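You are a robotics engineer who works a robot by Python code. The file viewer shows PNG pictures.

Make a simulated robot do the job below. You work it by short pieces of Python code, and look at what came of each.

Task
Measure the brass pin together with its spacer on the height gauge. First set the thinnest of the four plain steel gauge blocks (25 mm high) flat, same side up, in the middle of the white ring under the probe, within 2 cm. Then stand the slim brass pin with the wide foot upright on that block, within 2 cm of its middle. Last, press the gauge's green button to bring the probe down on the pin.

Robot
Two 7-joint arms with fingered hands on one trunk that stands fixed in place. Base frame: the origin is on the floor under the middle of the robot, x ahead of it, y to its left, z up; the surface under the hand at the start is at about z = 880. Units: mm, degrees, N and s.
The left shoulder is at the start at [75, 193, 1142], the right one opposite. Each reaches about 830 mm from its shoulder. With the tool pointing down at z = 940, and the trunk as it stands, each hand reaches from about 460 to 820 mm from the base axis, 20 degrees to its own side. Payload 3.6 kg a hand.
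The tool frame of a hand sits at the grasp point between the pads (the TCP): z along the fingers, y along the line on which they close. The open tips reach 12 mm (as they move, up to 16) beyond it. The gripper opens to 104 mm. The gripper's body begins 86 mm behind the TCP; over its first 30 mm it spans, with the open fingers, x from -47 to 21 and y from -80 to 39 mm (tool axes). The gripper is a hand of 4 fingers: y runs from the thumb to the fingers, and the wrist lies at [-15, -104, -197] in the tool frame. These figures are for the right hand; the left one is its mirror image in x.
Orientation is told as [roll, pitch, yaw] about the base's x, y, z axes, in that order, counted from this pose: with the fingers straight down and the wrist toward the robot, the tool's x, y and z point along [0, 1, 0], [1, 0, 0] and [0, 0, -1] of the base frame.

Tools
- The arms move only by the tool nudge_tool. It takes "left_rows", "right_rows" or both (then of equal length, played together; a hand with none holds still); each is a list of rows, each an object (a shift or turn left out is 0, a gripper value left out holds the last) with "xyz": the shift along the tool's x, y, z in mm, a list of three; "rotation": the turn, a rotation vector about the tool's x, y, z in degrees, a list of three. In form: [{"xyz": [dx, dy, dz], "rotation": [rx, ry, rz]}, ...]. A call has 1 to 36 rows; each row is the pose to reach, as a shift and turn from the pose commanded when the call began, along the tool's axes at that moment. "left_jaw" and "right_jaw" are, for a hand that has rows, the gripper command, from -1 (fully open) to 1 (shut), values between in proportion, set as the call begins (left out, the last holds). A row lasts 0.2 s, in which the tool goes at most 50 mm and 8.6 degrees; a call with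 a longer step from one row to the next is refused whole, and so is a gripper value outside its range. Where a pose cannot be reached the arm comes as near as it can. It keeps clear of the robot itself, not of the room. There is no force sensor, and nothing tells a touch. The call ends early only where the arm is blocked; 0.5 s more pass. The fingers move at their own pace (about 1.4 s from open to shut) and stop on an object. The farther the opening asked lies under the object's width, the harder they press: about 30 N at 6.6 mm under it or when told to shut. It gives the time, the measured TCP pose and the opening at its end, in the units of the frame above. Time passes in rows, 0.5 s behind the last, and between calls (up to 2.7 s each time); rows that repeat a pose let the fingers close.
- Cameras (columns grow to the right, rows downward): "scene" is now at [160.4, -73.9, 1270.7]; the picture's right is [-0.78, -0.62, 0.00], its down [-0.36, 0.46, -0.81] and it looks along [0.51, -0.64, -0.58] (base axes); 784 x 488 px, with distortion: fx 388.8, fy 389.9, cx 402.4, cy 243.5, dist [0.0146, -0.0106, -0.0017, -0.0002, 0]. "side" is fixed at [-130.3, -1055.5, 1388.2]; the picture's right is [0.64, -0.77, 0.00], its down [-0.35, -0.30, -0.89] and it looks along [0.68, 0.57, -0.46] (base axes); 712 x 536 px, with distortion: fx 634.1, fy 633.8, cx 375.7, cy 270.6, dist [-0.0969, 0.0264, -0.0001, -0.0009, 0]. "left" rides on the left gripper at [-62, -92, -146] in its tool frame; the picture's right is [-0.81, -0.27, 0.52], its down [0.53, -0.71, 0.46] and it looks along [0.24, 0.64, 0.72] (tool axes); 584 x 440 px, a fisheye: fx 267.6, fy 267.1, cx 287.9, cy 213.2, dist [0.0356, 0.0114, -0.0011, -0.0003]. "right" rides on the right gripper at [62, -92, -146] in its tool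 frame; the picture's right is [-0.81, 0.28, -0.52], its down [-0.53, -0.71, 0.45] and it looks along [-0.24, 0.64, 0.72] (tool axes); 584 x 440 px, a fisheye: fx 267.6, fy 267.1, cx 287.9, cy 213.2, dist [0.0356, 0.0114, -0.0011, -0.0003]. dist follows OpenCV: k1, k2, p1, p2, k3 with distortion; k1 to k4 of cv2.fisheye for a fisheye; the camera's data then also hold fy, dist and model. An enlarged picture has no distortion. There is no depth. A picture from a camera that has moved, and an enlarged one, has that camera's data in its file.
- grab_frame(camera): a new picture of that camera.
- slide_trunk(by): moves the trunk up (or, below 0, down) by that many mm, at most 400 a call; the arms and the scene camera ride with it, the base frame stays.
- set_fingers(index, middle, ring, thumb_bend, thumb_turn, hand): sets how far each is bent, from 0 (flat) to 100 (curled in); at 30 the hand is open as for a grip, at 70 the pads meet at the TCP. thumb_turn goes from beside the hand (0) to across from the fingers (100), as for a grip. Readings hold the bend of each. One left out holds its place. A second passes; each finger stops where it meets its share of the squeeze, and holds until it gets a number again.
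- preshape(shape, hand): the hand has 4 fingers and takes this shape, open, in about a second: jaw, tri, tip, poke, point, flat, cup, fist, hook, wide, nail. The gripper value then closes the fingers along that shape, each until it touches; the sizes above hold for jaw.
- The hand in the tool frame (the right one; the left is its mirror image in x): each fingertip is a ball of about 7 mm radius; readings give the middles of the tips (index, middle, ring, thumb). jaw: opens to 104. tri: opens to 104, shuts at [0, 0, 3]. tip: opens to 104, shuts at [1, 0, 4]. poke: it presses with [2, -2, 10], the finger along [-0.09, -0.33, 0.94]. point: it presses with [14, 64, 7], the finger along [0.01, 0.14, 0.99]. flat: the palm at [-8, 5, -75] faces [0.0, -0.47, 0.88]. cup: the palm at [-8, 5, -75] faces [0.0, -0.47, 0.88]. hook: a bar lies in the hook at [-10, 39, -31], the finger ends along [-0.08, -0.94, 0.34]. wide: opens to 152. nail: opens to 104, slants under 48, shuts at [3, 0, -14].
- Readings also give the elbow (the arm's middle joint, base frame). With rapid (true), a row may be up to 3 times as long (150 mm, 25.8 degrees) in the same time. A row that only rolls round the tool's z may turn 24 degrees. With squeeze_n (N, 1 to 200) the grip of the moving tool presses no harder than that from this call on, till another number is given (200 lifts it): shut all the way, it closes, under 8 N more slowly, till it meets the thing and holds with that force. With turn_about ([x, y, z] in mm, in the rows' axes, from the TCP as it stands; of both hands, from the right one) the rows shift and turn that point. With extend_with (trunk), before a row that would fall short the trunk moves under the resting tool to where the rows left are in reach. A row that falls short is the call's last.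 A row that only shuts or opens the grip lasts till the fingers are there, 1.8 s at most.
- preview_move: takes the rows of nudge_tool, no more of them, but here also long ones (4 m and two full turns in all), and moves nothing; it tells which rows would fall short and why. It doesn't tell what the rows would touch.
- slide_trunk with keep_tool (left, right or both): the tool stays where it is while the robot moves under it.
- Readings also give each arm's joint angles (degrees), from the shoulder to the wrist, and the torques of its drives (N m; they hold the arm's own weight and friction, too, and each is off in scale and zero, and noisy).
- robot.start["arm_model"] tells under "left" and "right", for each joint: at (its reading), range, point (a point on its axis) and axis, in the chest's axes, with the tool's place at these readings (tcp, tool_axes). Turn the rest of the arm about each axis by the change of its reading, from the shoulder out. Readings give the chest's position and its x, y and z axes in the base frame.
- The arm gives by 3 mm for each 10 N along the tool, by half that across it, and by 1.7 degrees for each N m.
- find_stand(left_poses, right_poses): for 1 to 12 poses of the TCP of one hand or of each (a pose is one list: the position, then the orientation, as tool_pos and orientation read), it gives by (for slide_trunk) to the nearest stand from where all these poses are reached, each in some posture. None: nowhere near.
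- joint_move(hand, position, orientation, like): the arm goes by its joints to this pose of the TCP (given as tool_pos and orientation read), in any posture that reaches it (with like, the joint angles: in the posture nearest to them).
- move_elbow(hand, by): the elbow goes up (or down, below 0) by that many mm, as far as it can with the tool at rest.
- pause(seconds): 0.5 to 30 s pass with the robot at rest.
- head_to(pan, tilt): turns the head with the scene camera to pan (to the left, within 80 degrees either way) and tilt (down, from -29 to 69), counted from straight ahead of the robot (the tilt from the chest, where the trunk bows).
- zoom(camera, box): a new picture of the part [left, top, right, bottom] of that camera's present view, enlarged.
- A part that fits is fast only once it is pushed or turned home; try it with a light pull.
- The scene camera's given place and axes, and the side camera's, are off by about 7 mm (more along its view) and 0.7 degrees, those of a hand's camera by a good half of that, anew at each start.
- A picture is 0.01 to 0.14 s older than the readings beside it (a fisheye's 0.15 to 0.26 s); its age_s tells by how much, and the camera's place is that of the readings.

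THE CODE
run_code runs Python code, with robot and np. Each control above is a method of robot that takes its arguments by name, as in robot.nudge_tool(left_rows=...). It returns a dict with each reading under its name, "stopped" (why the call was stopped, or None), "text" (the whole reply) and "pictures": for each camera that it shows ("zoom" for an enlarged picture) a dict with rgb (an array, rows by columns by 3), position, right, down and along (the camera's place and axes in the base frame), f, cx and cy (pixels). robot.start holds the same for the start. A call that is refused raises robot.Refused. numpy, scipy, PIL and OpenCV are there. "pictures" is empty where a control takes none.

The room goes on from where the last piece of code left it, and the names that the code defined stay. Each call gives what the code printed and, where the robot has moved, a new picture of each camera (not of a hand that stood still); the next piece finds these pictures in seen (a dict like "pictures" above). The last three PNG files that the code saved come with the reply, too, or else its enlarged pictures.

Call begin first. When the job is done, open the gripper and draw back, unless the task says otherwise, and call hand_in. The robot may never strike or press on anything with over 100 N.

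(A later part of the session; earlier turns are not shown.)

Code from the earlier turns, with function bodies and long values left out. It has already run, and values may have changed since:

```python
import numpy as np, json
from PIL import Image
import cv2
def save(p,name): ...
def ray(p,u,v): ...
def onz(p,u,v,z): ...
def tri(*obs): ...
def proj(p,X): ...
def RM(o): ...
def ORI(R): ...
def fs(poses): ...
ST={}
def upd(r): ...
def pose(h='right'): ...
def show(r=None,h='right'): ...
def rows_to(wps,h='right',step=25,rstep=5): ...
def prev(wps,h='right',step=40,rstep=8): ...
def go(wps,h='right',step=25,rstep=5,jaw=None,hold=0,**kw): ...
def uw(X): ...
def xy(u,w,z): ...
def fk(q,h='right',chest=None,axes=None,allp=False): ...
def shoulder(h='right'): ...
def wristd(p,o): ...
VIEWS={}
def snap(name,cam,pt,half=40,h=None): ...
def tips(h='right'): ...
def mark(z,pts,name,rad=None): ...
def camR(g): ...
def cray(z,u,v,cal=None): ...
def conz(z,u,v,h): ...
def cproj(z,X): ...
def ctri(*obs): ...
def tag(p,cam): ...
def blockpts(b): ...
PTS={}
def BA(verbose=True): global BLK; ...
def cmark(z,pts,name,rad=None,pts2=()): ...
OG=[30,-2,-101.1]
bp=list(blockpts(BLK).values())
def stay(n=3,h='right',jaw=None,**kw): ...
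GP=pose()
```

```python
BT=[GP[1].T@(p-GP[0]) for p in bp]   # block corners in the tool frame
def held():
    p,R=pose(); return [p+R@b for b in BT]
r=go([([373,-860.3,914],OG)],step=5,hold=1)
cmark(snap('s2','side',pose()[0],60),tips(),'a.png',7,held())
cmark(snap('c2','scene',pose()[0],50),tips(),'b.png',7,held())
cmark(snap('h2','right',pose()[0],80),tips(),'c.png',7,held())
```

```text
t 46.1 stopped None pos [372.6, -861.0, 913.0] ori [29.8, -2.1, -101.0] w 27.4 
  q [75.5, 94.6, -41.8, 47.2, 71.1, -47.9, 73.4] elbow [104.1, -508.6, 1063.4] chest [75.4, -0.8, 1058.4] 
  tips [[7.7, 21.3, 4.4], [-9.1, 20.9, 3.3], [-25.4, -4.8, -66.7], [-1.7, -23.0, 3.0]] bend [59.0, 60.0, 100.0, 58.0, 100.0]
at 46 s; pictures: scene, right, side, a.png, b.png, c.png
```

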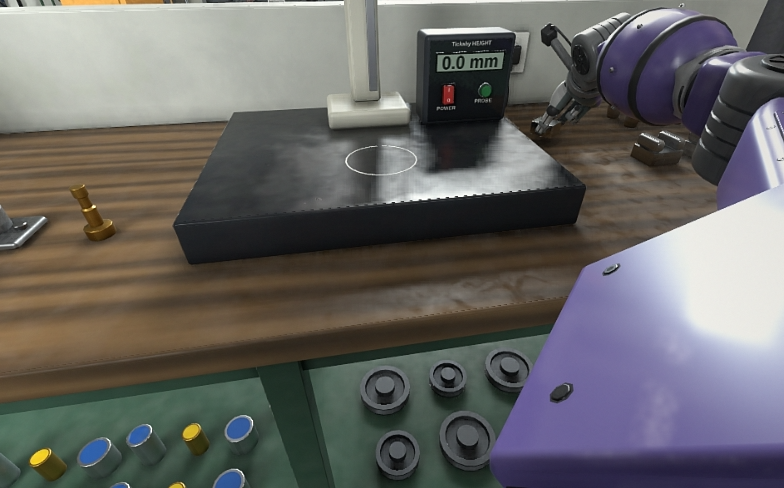

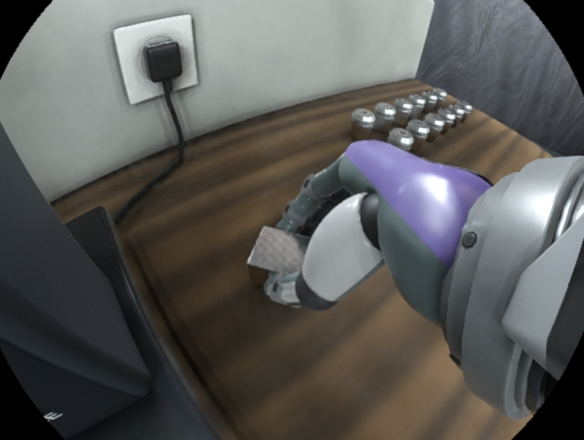

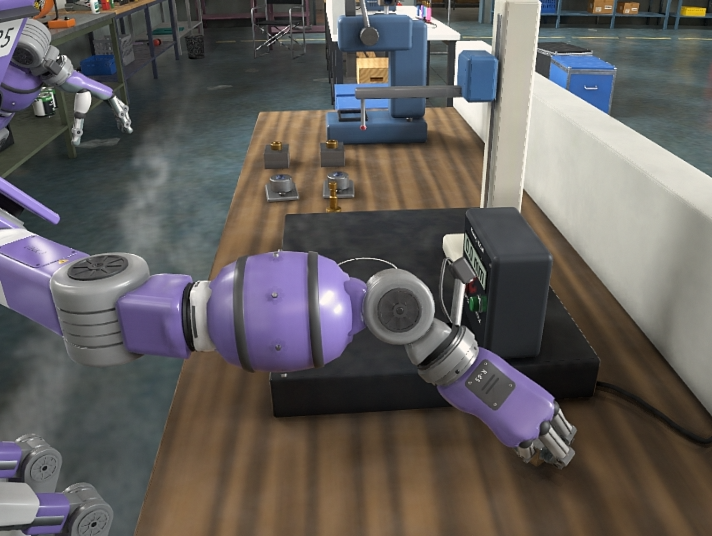

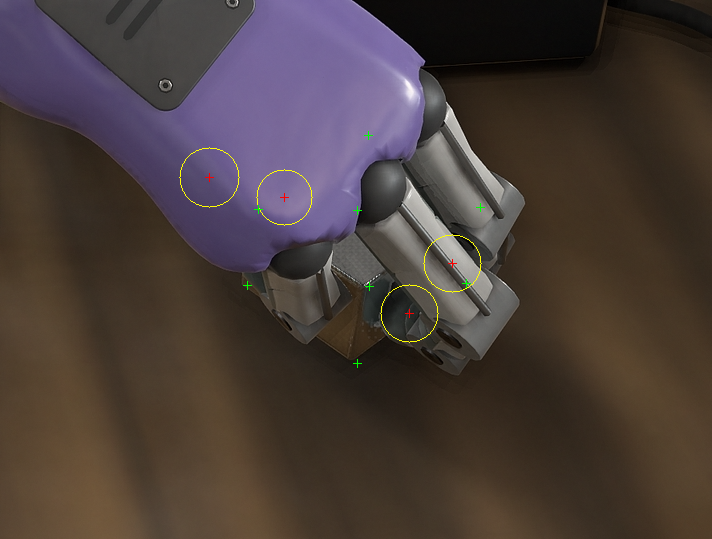

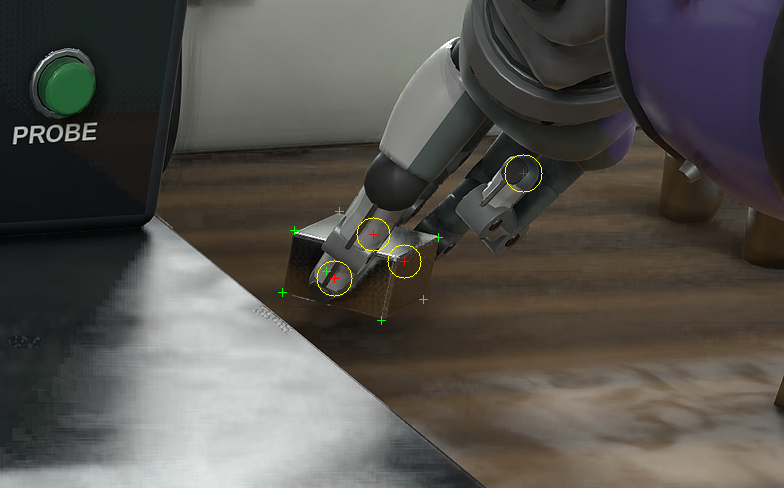

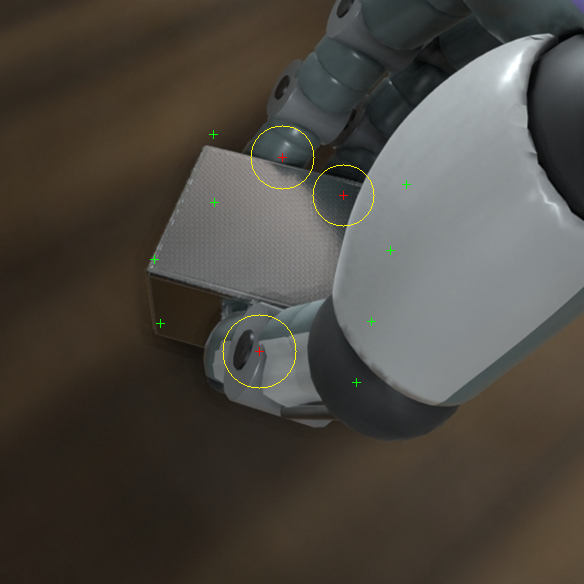

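```python
wp=[(xy(-350,860,950),OG),(xy(-340,760,1000),OG),(xy(-260,690,1005),[30,-2,-90]),(xy(-60,670,1005),[30,-2,-55])]
r=prev(wp)
if 'every row' in r['text']:
    r=go(wp,step=20,rstep=4,hold=1)
    snap('r1s','side',PTS['ring'],50)
    snap('r1c','scene',PTS['ring'],45)
    snap('r1h','right',PTS['ring'],80)
```

```text
every row is in reach
right fingertips at the last pose, as now bent (base frame): [[450.0, -529.0, 1008.0], [438.0, -538.0, 1000.0], [382.0, -543.0, 1050.0], [419.0, -498.0, 1002.0]]
t 51.7 stopped None pos [431.5, -515.3, 1006.8] ori [30.6, -2.0, -55.1] w 27.1 
  q [87.9, 121.8, -47.0, 115.8, 87.1, -47.2, 75.9] elbow [-15.2, -472.6, 1152.0] chest [75.1, -1.0, 1060.5] 
  tips [[7.7, 21.3, 4.4], [-9.2, 20.7, 2.9], [-24.4, -3.9, -65.9], [0.1, -23.0, 2.9]] bend [59.0, 60.0, 100.0, 58.0, 100.0]
at 52 s; pictures: scene, right, side, 115_zoom.png, 117_zoom.png, 119_zoom.png
```

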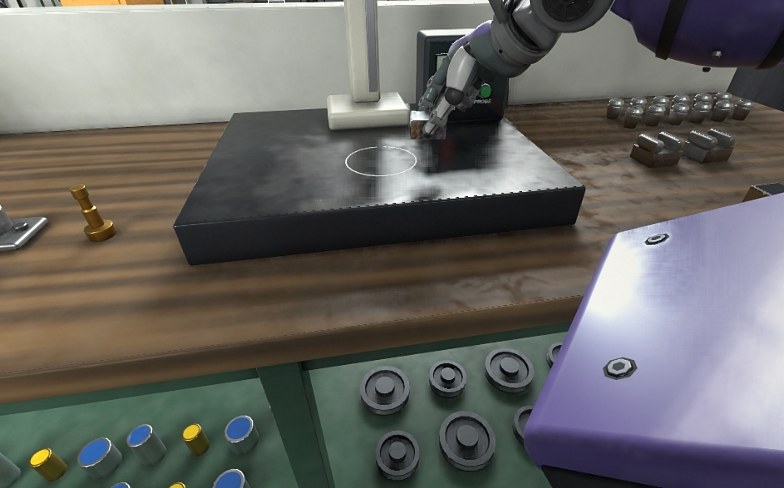

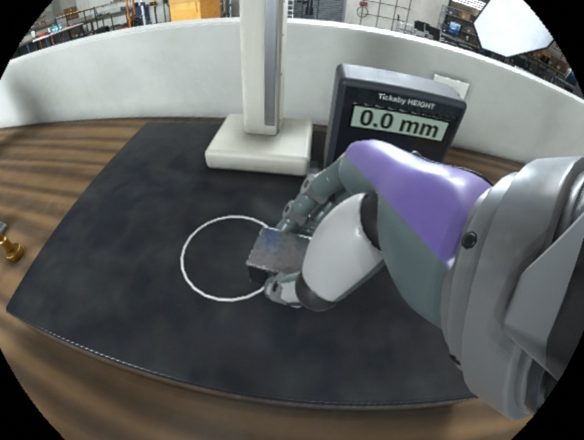

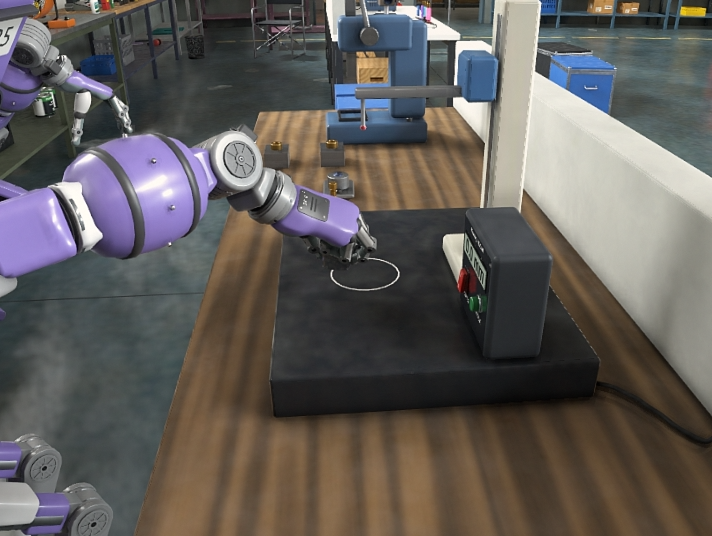

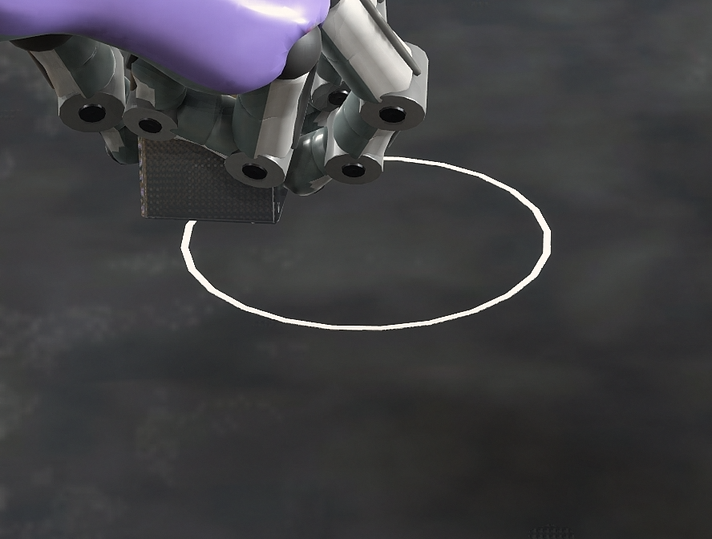

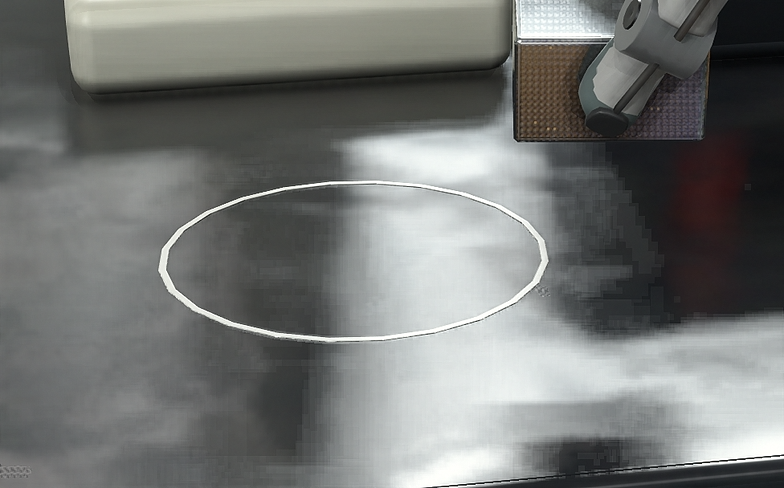

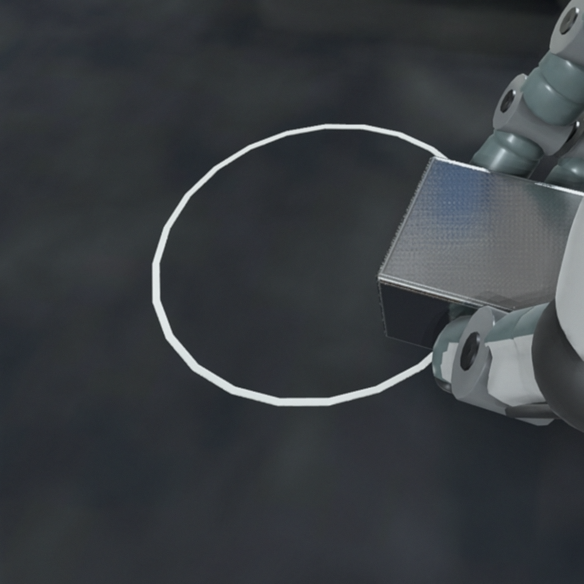

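```python
RP={'r1s':[(186,245),(548,240),(365,327),(400,159),(230,303),(500,302),(490,178)],
    'r1c':[(163,266),(545,258),(360,182),(340,340),(225,322),(482,318),(235,202),(480,199)],
    'r1h':[(156,280),(345,126),(305,402),(191,367),(185,198),(247,149),(402,134),(378,390)]}
def circ(P):
    A=np.c_[2*P[:,:2],np.ones(len(P))]; s=np.linalg.lstsq(A,(P[:,:2]**2).sum(1),rcond=None)[0]; return s[:2],np.sqrt(s[2]+s[:2]@s[:2])
for z in (930,935,938,941):
    print(z,[(k,*[np.round(a,1).tolist() for a in circ(np.array([conz(VIEWS[k],*uv,z) for uv in v]))]) for k,v in RP.items()])
cmark(VIEWS['r1c'],tips(),'a.png',7,held())
cmark(VIEWS['r1s'],tips(),'b.png',7,held())
cmark(VIEWS['r1h'],tips(),'c.png',7,held())
```

```text
930 [('r1s', [513.2, -492.1], 51.7), ('r1c', [513.5, -517.9], 52.5), ('r1h', [508.6, -504.3], 53.4)]
935 [('r1s', [506.2, -498.2], 51.2), ('r1c', [506.5, -509.0], 51.5), ('r1h', [505.3, -503.0], 52.2)]
938 [('r1s', [502.0, -501.9], 50.8), ('r1c', [502.3, -503.6], 50.8), ('r1h', [503.2, -502.2], 51.6)]
941 [('r1s', [497.7, -505.6], 50.5), ('r1c', [498.1, -498.2], 50.1), ('r1h', [501.2, -501.4], 50.9)]
at 52 s; pictures: a.png, b.png, c.png
```

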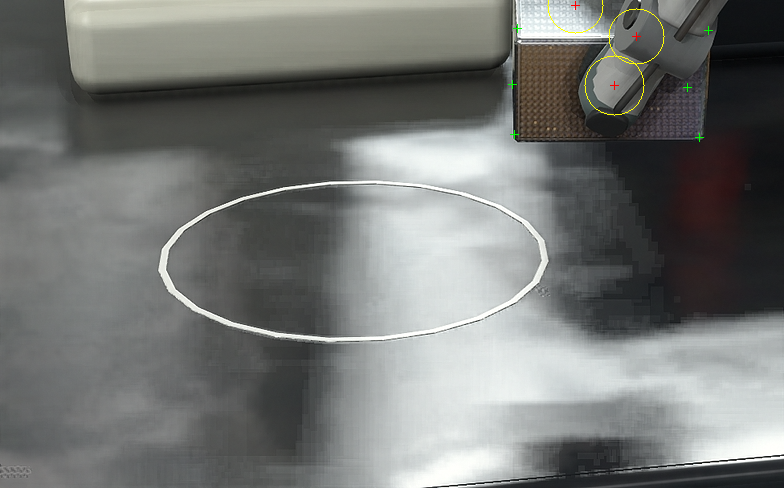

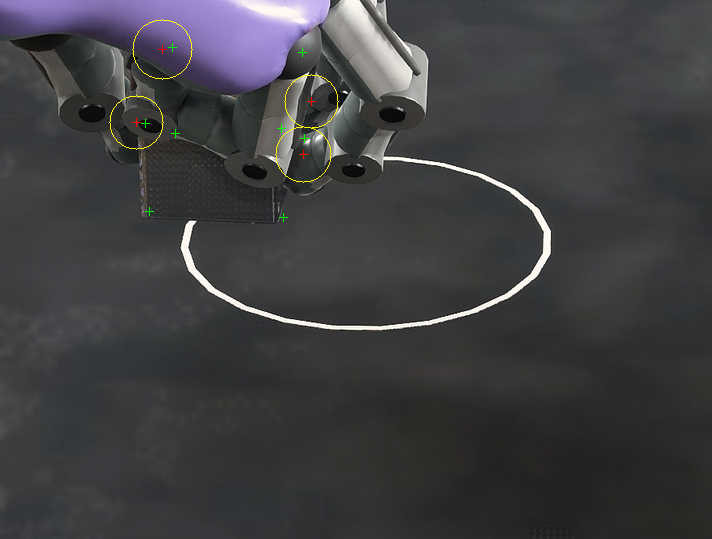

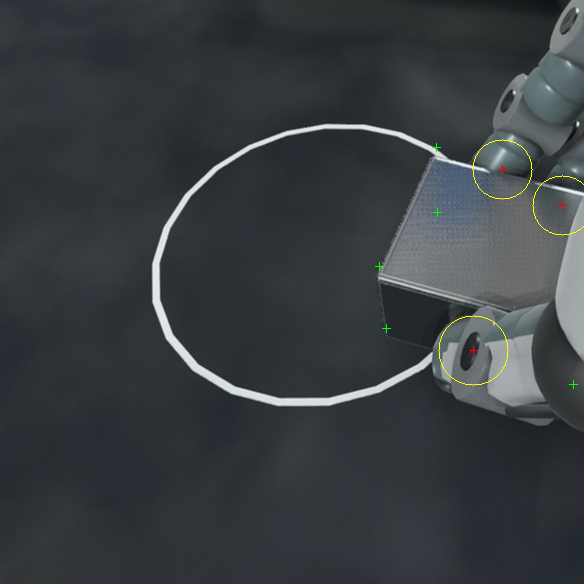

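```python
RING=np.array([502,-502.3,938.2])
OP=[29.9,-2.1,-45]
bb=np.mean([BT[i] for i in (0,2,4,6)],0); print('bottom centre in tool',bb, [k for k in blockpts(BLK)])
TP=RING-RM(OP)@bb; print(TP)
r=go([(TP+[0,0,45],OP),(TP+[0,0,10],OP)],step=12,rstep=3,hold=1)
cmark(snap('c2','scene',RING+[0,0,15],36),tips(),'a.png',7,held()+[RING])
cmark(snap('s2','side',RING+[0,0,15],45),tips(),'b.png',7,held()+[RING])
cmark(snap('h2','right',pose()[0],85),tips(),'c.png',7,held()+[RING])
```

```text
bottom centre in tool [-6.93605209 -0.22854731 16.29561407] ['a', 'A', 'b', 'B', 'c', 'C', 'd', 'D']
[ 500.21365203 -503.49809917  955.78071699]
t 54.0 stopped None pos [500.2, -504.6, 964.1] ori [29.6, -2.1, -45.0] w 27.0 
  q [81.8, 106.8, -42.8, 105.9, 84.9, -46.2, 65.7] elbow [55.6, -495.7, 1113.5] chest [74.6, 0.2, 1058.2] 
  tips [[7.7, 21.3, 4.4], [-9.2, 20.7, 2.9], [-24.4, -3.9, -65.9], [1.2, -22.2, 3.1]] bend [59.0, 60.0, 100.0, 58.0, 100.0]
at 54 s; pictures: scene, right, side, a.png, b.png, c.png
```

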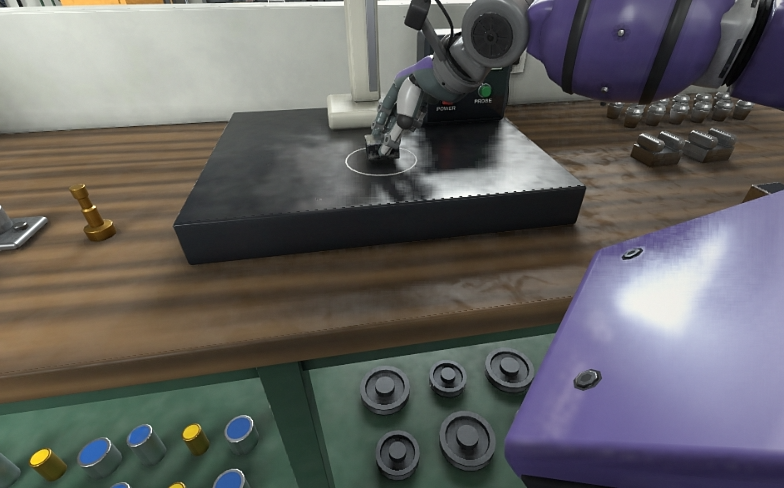

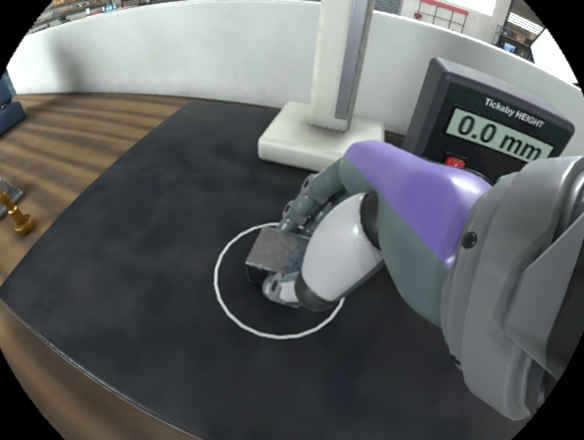

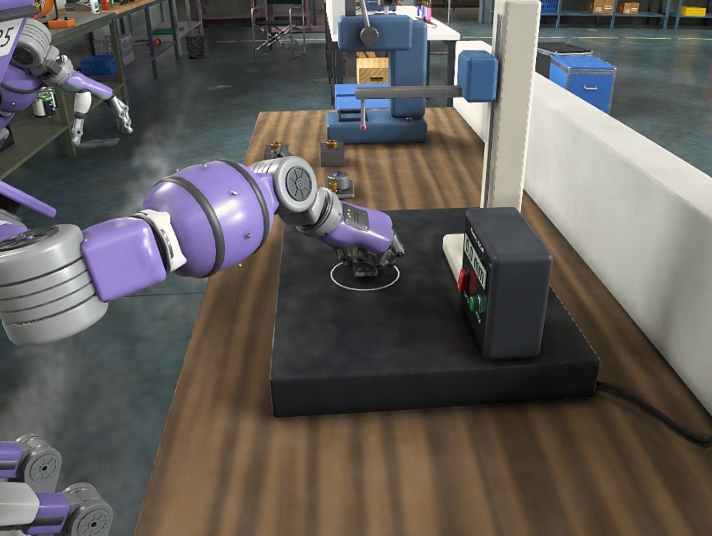

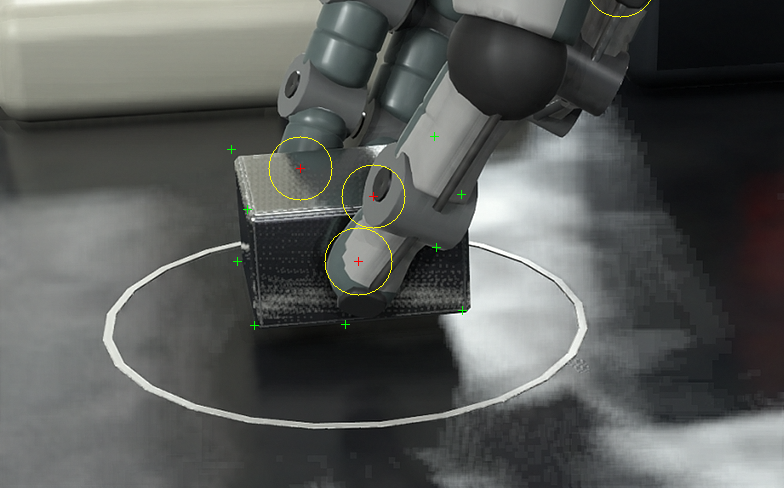

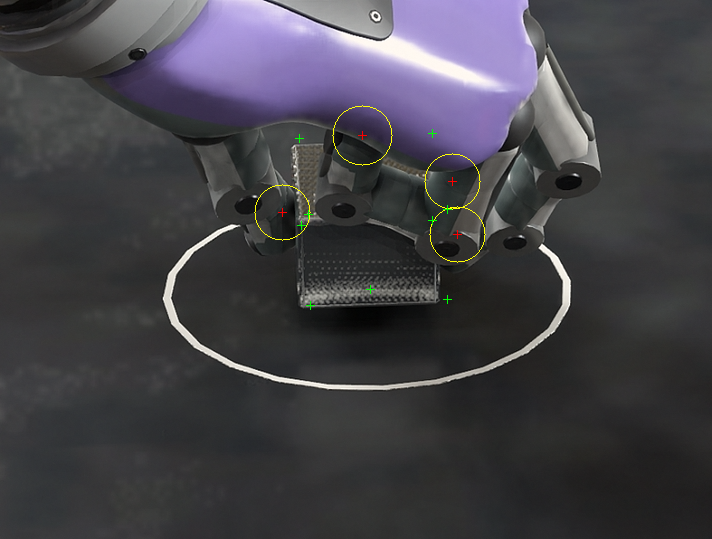

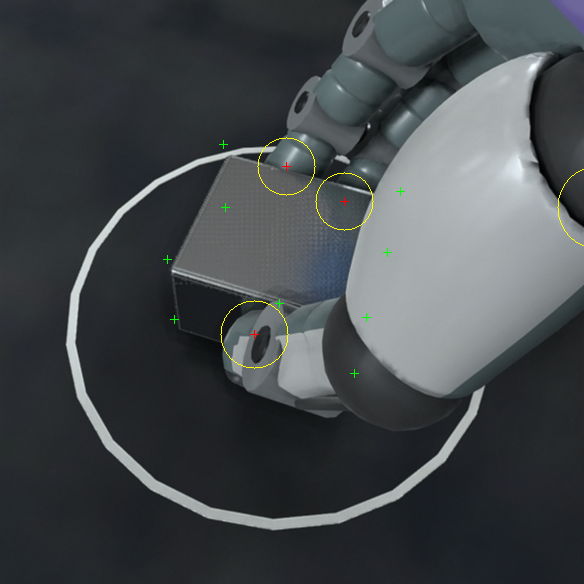

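```python
print(ST['right_joint torques'])
T2=TP+xy(1,1.2,0)
r=go([(T2+[0,0,2],OP)],step=2.5,hold=1); print(ST['right_joint torques'])
r=go([(T2+[0,0,-0.8],OP)],step=1.5,hold=1); print(ST['right_joint torques'])
cmark(snap('c2','scene',RING+[0,0,15],36),tips(),'a.png',7,held()+[RING])
cmark(snap('s2','side',RING+[0,0,15],45),tips(),'b.png',7,held()+[RING])
```

```text
[7.53, 9.59, 6.52, -2.74, -0.32, 0.79, 0.21]
t 54.9 stopped None pos [501.6, -504.4, 958.7] ori [29.6, -2.0, -45.1] w 27.0 
  q [81.5, 106.5, -43.5, 106.0, 84.1, -45.3, 66.3] elbow [58.6, -498.1, 1111.5] chest [74.6, 0.2, 1058.2] 
  tips [[7.7, 21.3, 4.4], [-8.7, 21.1, 3.9], [-24.4, -3.9, -65.9], [-0.7, -22.5, 3.0]] bend [60.0, 60.0, 100.0, 58.0, 100.0]
[7.84, 10.43, 6.31, -1.95, -0.32, 0.9, 0.22]
t 55.8 stopped None pos [500.7, -504.0, 956.4] ori [30.3, -2.1, -45.0] w 27.1 
  q [81.6, 106.9, -44.3, 106.2, 84.3, -44.1, 66.5] elbow [56.2, -497.8, 1113.0] chest [74.2, 0.4, 1058.3] 
  tips [[7.7, 21.3, 4.4], [-8.7, 21.1, 3.9], [-24.4, -3.9, -65.9], [0.3, -22.8, 2.7]] bend [59.0, 60.0, 100.0, 58.0, 100.0]
[5.31, 8.88, 4.67, -1.53, -0.07, 0.25, -0.1]
at 56 s; pictures: scene, right, side, a.png, b.png
```

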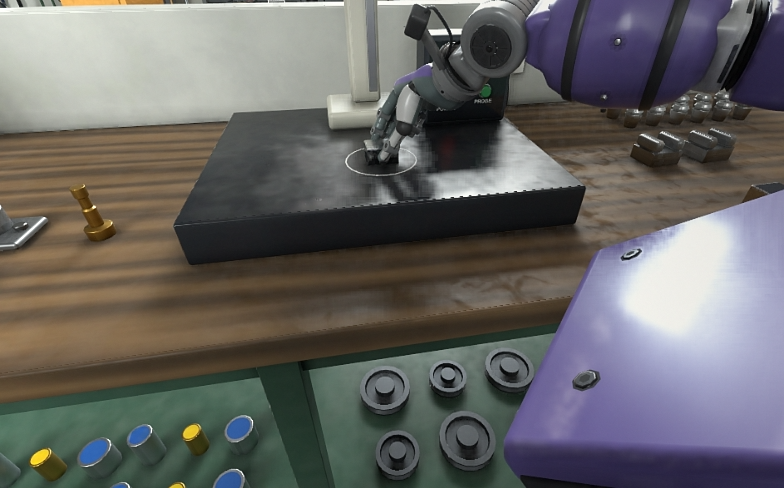

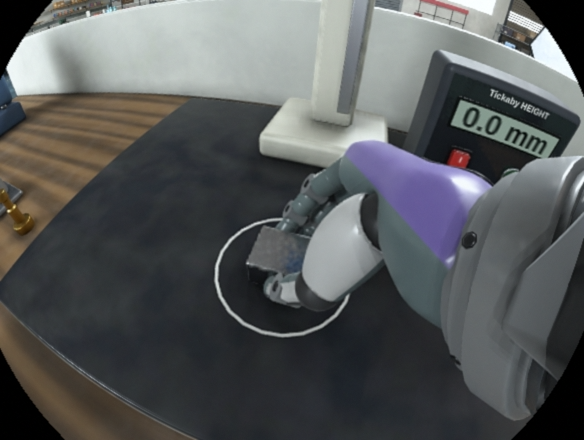

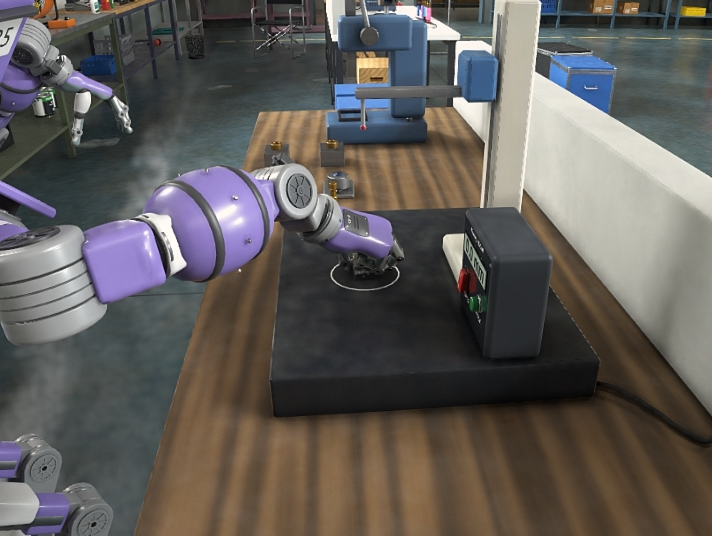

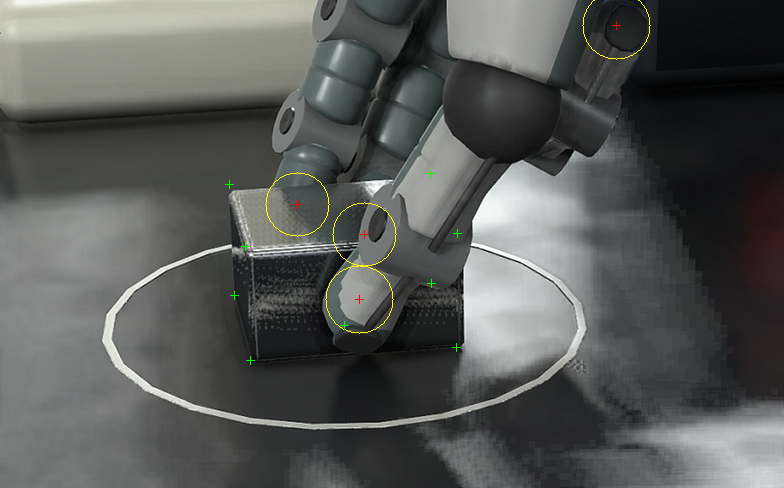

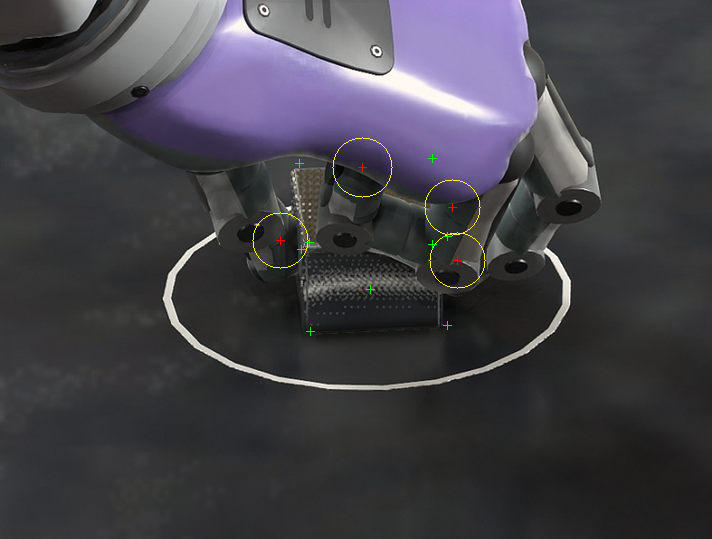

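```python
r=stay(4,jaw=0.1)
r=stay(3,jaw=-0.3)
p,_=pose()
r=go([(p+[0,0,45],OP),(xy(-50,640,1020),OP)],step=12,hold=1)
cmark(snap('k_c','scene',RING+[0,0,15],36),[],'a.png',7,[RING])
cmark(snap('k_s','side',RING+[0,0,15],45),[],'b.png',7,[RING])
cmark(snap('k_h','right',RING+[0,0,15],60),[],'c.png',7,[RING])
```

```text
t 57.9 stopped None pos [501.7, -504.2, 955.6] ori [30.1, -2.5, -45.1] w 49.1 
  q [81.5, 106.9, -44.5, 106.3, 83.9, -43.7, 66.8] elbow [54.4, -497.2, 1113.4] chest [74.3, 0.6, 1058.3] 
  tips [[7.1, 30.1, 3.8], [-9.5, 34.2, 4.2], [-25.0, -6.3, -56.0], [0.0, -31.5, 3.0]] bend [52.0, 50.0, 95.0, 51.0, 100.0]
t 59.4 stopped None pos [501.0, -503.1, 954.9] ori [30.1, -2.3, -45.0] w 69.0 
  q [81.5, 106.9, -44.6, 106.3, 83.9, -43.7, 66.8] elbow [53.5, -496.0, 1111.5] chest [74.3, 0.4, 1058.3] 
  tips [[9.2, 40.1, 3.7], [-9.6, 43.0, 4.6], [-25.0, -6.3, -56.0], [-0.6, -42.2, 3.1]] bend [44.0, 42.0, 95.0, 44.0, 99.0]
t 62.4 stopped None pos [417.8, -489.4, 1018.5] ori [30.1, -2.2, -45.1] w 67.4 
  q [92.3, 123.3, -47.5, 116.5, 98.6, -47.4, 60.2] elbow [-25.5, -462.7, 1146.5] chest [74.4, 0.4, 1058.2] 
  tips [[9.1, 40.6, 4.0], [-9.7, 39.4, 3.6], [-25.0, -6.3, -56.0], [-0.6, -42.2, 3.1]] bend [44.0, 44.0, 95.0, 44.0, 99.0]
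at 62 s; pictures: scene, right, side, a.png, b.png, c.png
```

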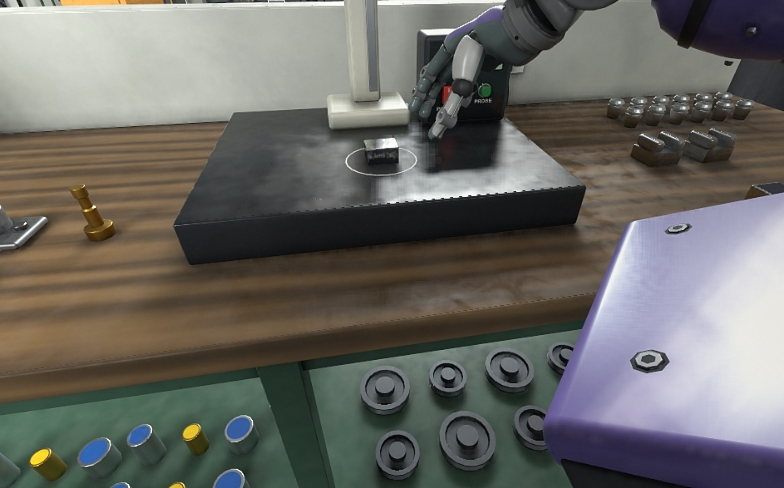

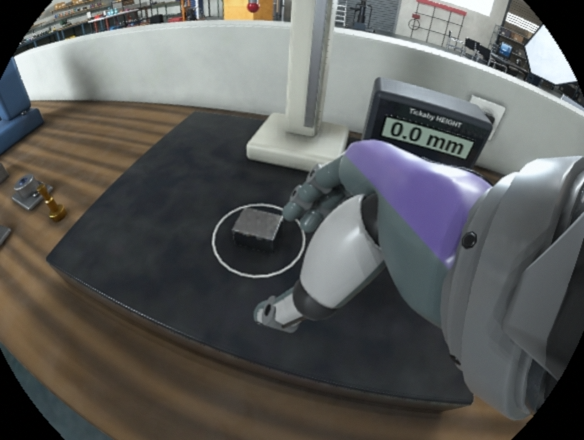

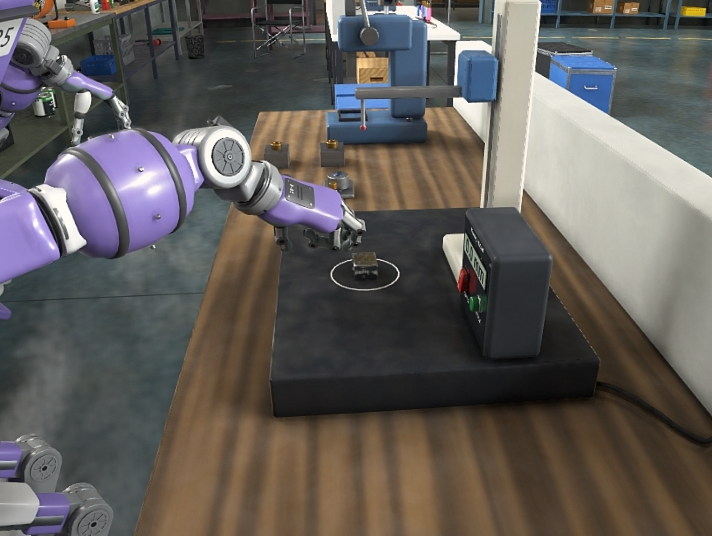

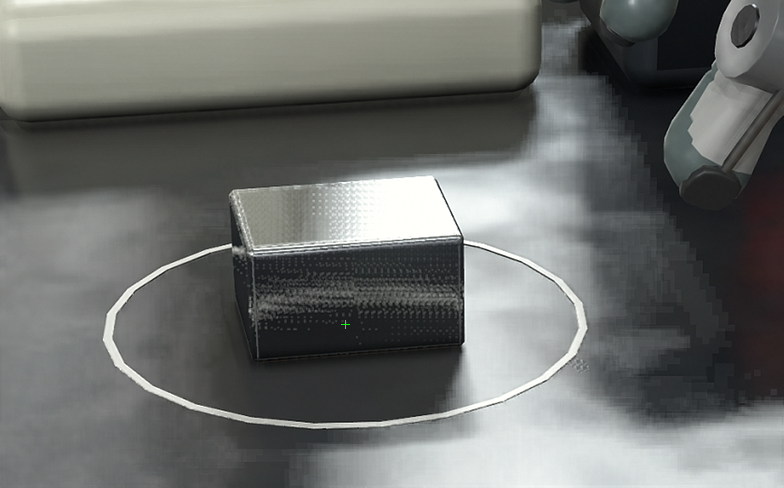

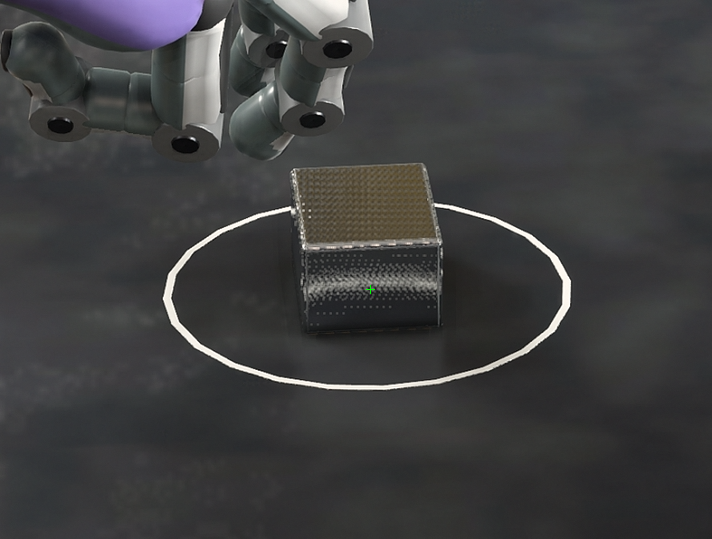

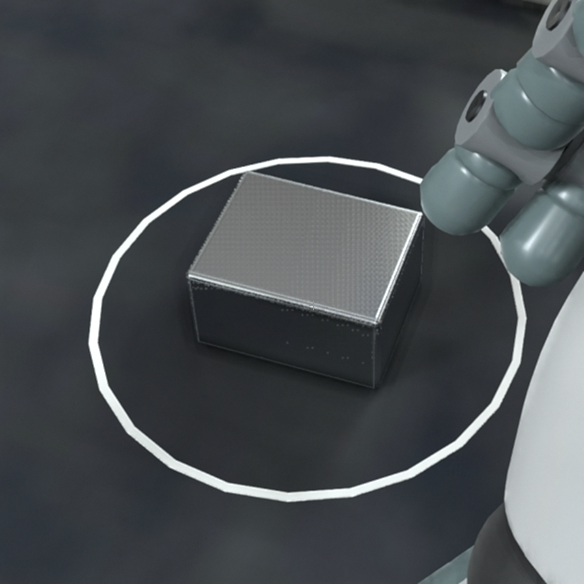

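```python
kc,ks,kh=VIEWS['k_c'],VIEWS['k_s'],VIEWS['k_h']
C4=[ctri((kc,230,190),(ks,424,163),(kh,245,172)),ctri((kc,435,176),(ks,441,242),(kh,423,213)),ctri((kc,463,237),(ks,302,247),(kh,379,322)),ctri((kc,250,251),(ks,291,169),(kh,187,276))]
for c in C4: print(c)
BTOP=np.mean([c[0] for c in C4],0); print('block top middle',BTOP,'off ring',np.linalg.norm(BTOP[:2]-RING[:2]))
PIN0=np.array([740,-212,912.])
wp=[(xy(100,610,1030),[15,0,-25]),([640,-270,1010],[0,0,0])]
r=prev(wp+[([740,-212,990],[0,0,0]),([740,-212,908],[0,0,0])])
r=go(wp,step=25,rstep=4,hold=1)
snap('p_c','scene',PIN0,40);snap('p_s','side',PIN0,35);snap('p_h','right',PIN0,45)
```

```text
(array([ 528.3, -497.8,  962.8]), [0.6, 0.5, 0.7])
(array([ 497.5, -529.4,  962.9]), [0.5, 0.4, 0.5])
(array([ 473.2, -505.5,  963.1]), [0.2, 0.3, 0.2])
(array([ 503.7, -474.1,  963. ]), [0.5, 0.5, 0.6])
block top middle [ 500.675 -501.7    962.95 ] off ring 1.4545188207788613
every row is in reach
right fingertips at the last pose, as now bent (base frame): [[779.0, -200.0, 904.0], [778.0, -218.0, 904.0], [731.0, -235.0, 965.0], [696.0, -210.0, 906.0]]
t 66.2 stopped None pos [637.7, -269.5, 1011.6] ori [-0.1, 0.3, 0.3] w 67.4 
  q [-3.7, 138.4, 39.8, 85.3, 107.5, -51.3, 32.5] elbow [263.5, -387.5, 1224.1] chest [74.5, 0.4, 1058.0] 
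  tips [[7.9, 40.1, 3.9], [-9.7, 39.4, 3.6], [-25.0, -6.3, -56.0], [-0.6, -42.2, 3.1]] bend [44.0, 44.0, 95.0, 44.0, 99.0]
at 66 s; pictures: scene, right, side, 149_zoom.png, 151_zoom.png, 153_zoom.png
```

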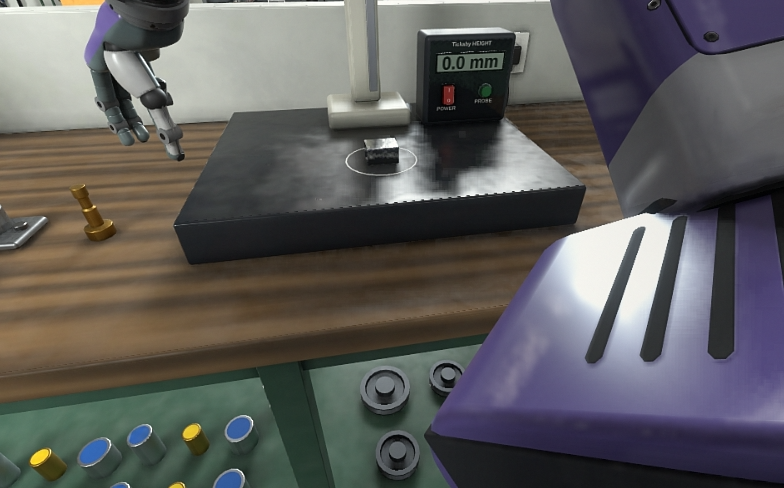

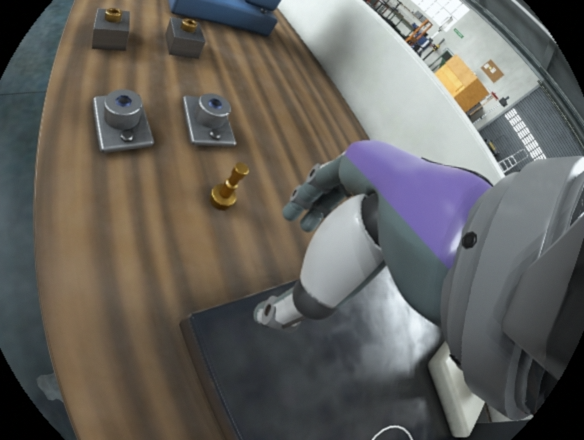

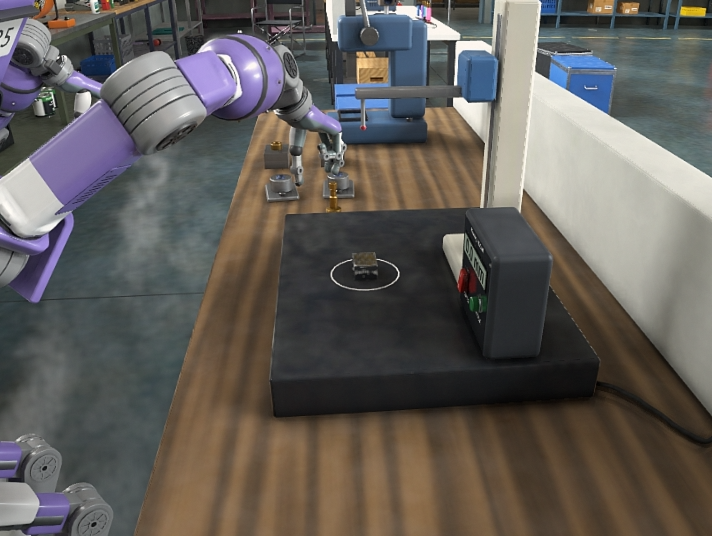

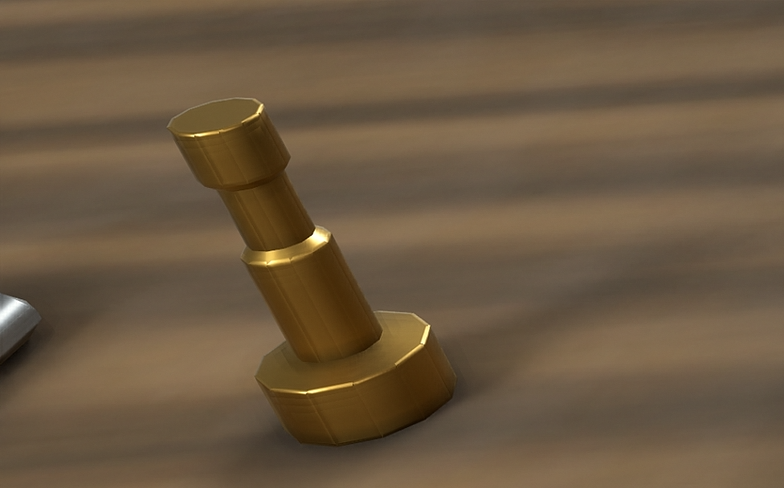

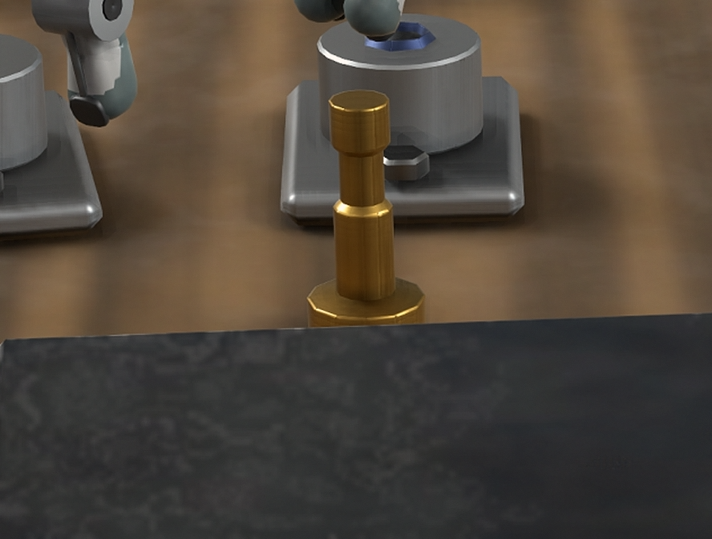

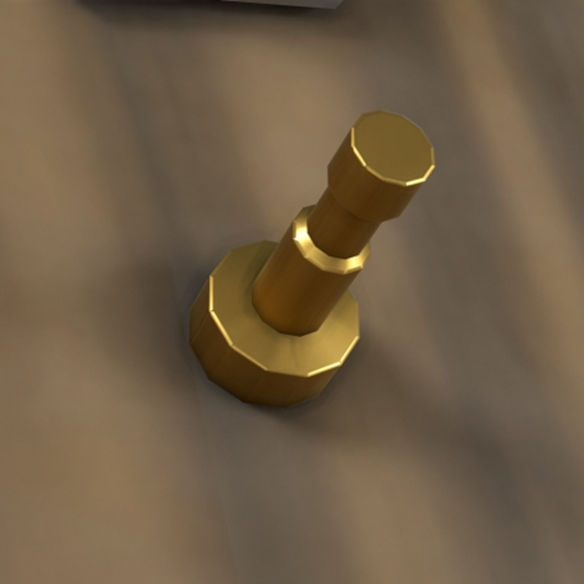

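```python
pc,ps,ph=VIEWS['p_c'],VIEWS['p_s'],VIEWS['p_h']
top=ctri((pc,215,116),(ps,359,100),(ph,393,148)); foot=ctri((pc,344,350),(ps,366,299),(ph,284,307)); sh=ctri((pc,286,245),(ps,363,207),(ph,331,240))
print(top,foot,sh)
def rad(z,X,w): return w*np.dot(X-z['position'],z['along'])/z['f']
print('head d',rad(ps,top[0],60),'neck',rad(ps,top[0],44),'shaft',rad(ps,sh[0],59),'foot',rad(ps,foot[0],117))
for v in (100,147,203,210,290,299):
    o,d=cray(ps,362,v); t=np.dot(top[0][:2]-o[:2],d[:2])/np.dot(d[:2],d[:2]); print(v,(o+t*d)[2]-879.8)
# outline of the hand, and the probe
z=snap('pr','side',[502,-502,1180],60)
```

```text
(array([ 742.5, -209.6,  947.3]), [1.0, 1.5, 2.0]) (array([ 742.5, -209.7,  890.9]), [0.8, 1.6, 1.9]) (array([ 742.4, -209.7,  917.2]), [0.8, 1.4, 1.8])
head d 15.862577942209915 neck 11.632557157620605 shaft 15.765523140837503 foot 31.558041796535907
100 66.91771055813456
147 53.770556960431804
203 37.94065191358379
210 35.949140742844975
290 12.984463668341391
299 10.37716433498008
at 66 s; pictures: 156_zoom.png
```

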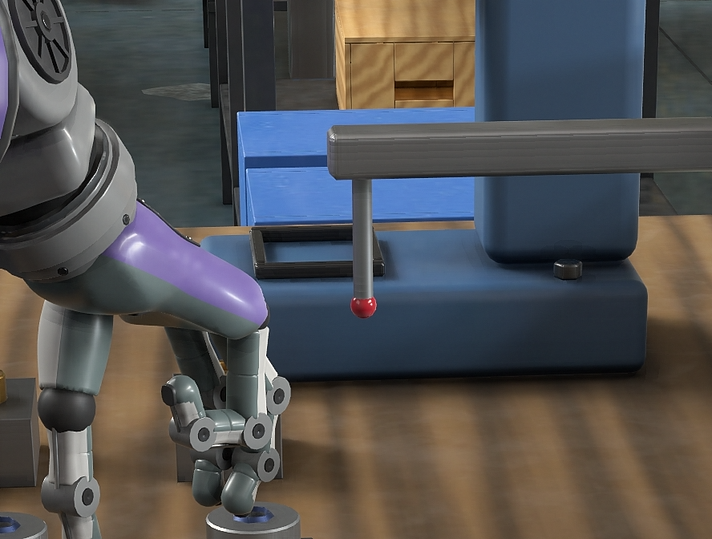

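```python
PIN=np.array([742.5,-209.7,879.8])
def pinpts(b,ax=(0,0,1)): return [np.array(b)+np.array(ax)*h for h in (0,11,37,67)]
r=go([([700,-230,1000],[0,0,0]),([741,-209.7,975],[0,0,0])],step=15,hold=1,jaw=-0.1)
cmark(snap('p2_c','scene',PIN+[0,0,55],55),tips(),'a.png',7,pinpts(PIN))
cmark(snap('p2_s','side',PIN+[0,0,65],45),tips(),'b.png',7,pinpts(PIN))
cmark(snap('p2_h','right',PIN+[0,0,70],80),tips(),'c.png',7,pinpts(PIN))
```

```text
t 68.4 stopped None pos [725.3, -217.3, 984.7] ori [0.1, -0.4, 0.0] w 56.1 
  q [-40.0, 146.5, 90.1, 61.1, 78.9, -69.9, 29.7] elbow [358.4, -341.6, 1114.6] chest [75.3, 0.1, 1057.3] 
  tips [[8.0, 35.0, 4.2], [-9.0, 34.7, 4.3], [-25.0, -7.2, -55.4], [-0.3, -36.4, 3.4]] bend [48.0, 48.0, 95.0, 49.0, 100.0]
at 68 s; pictures: scene, right, side, a.png, b.png, c.png
```

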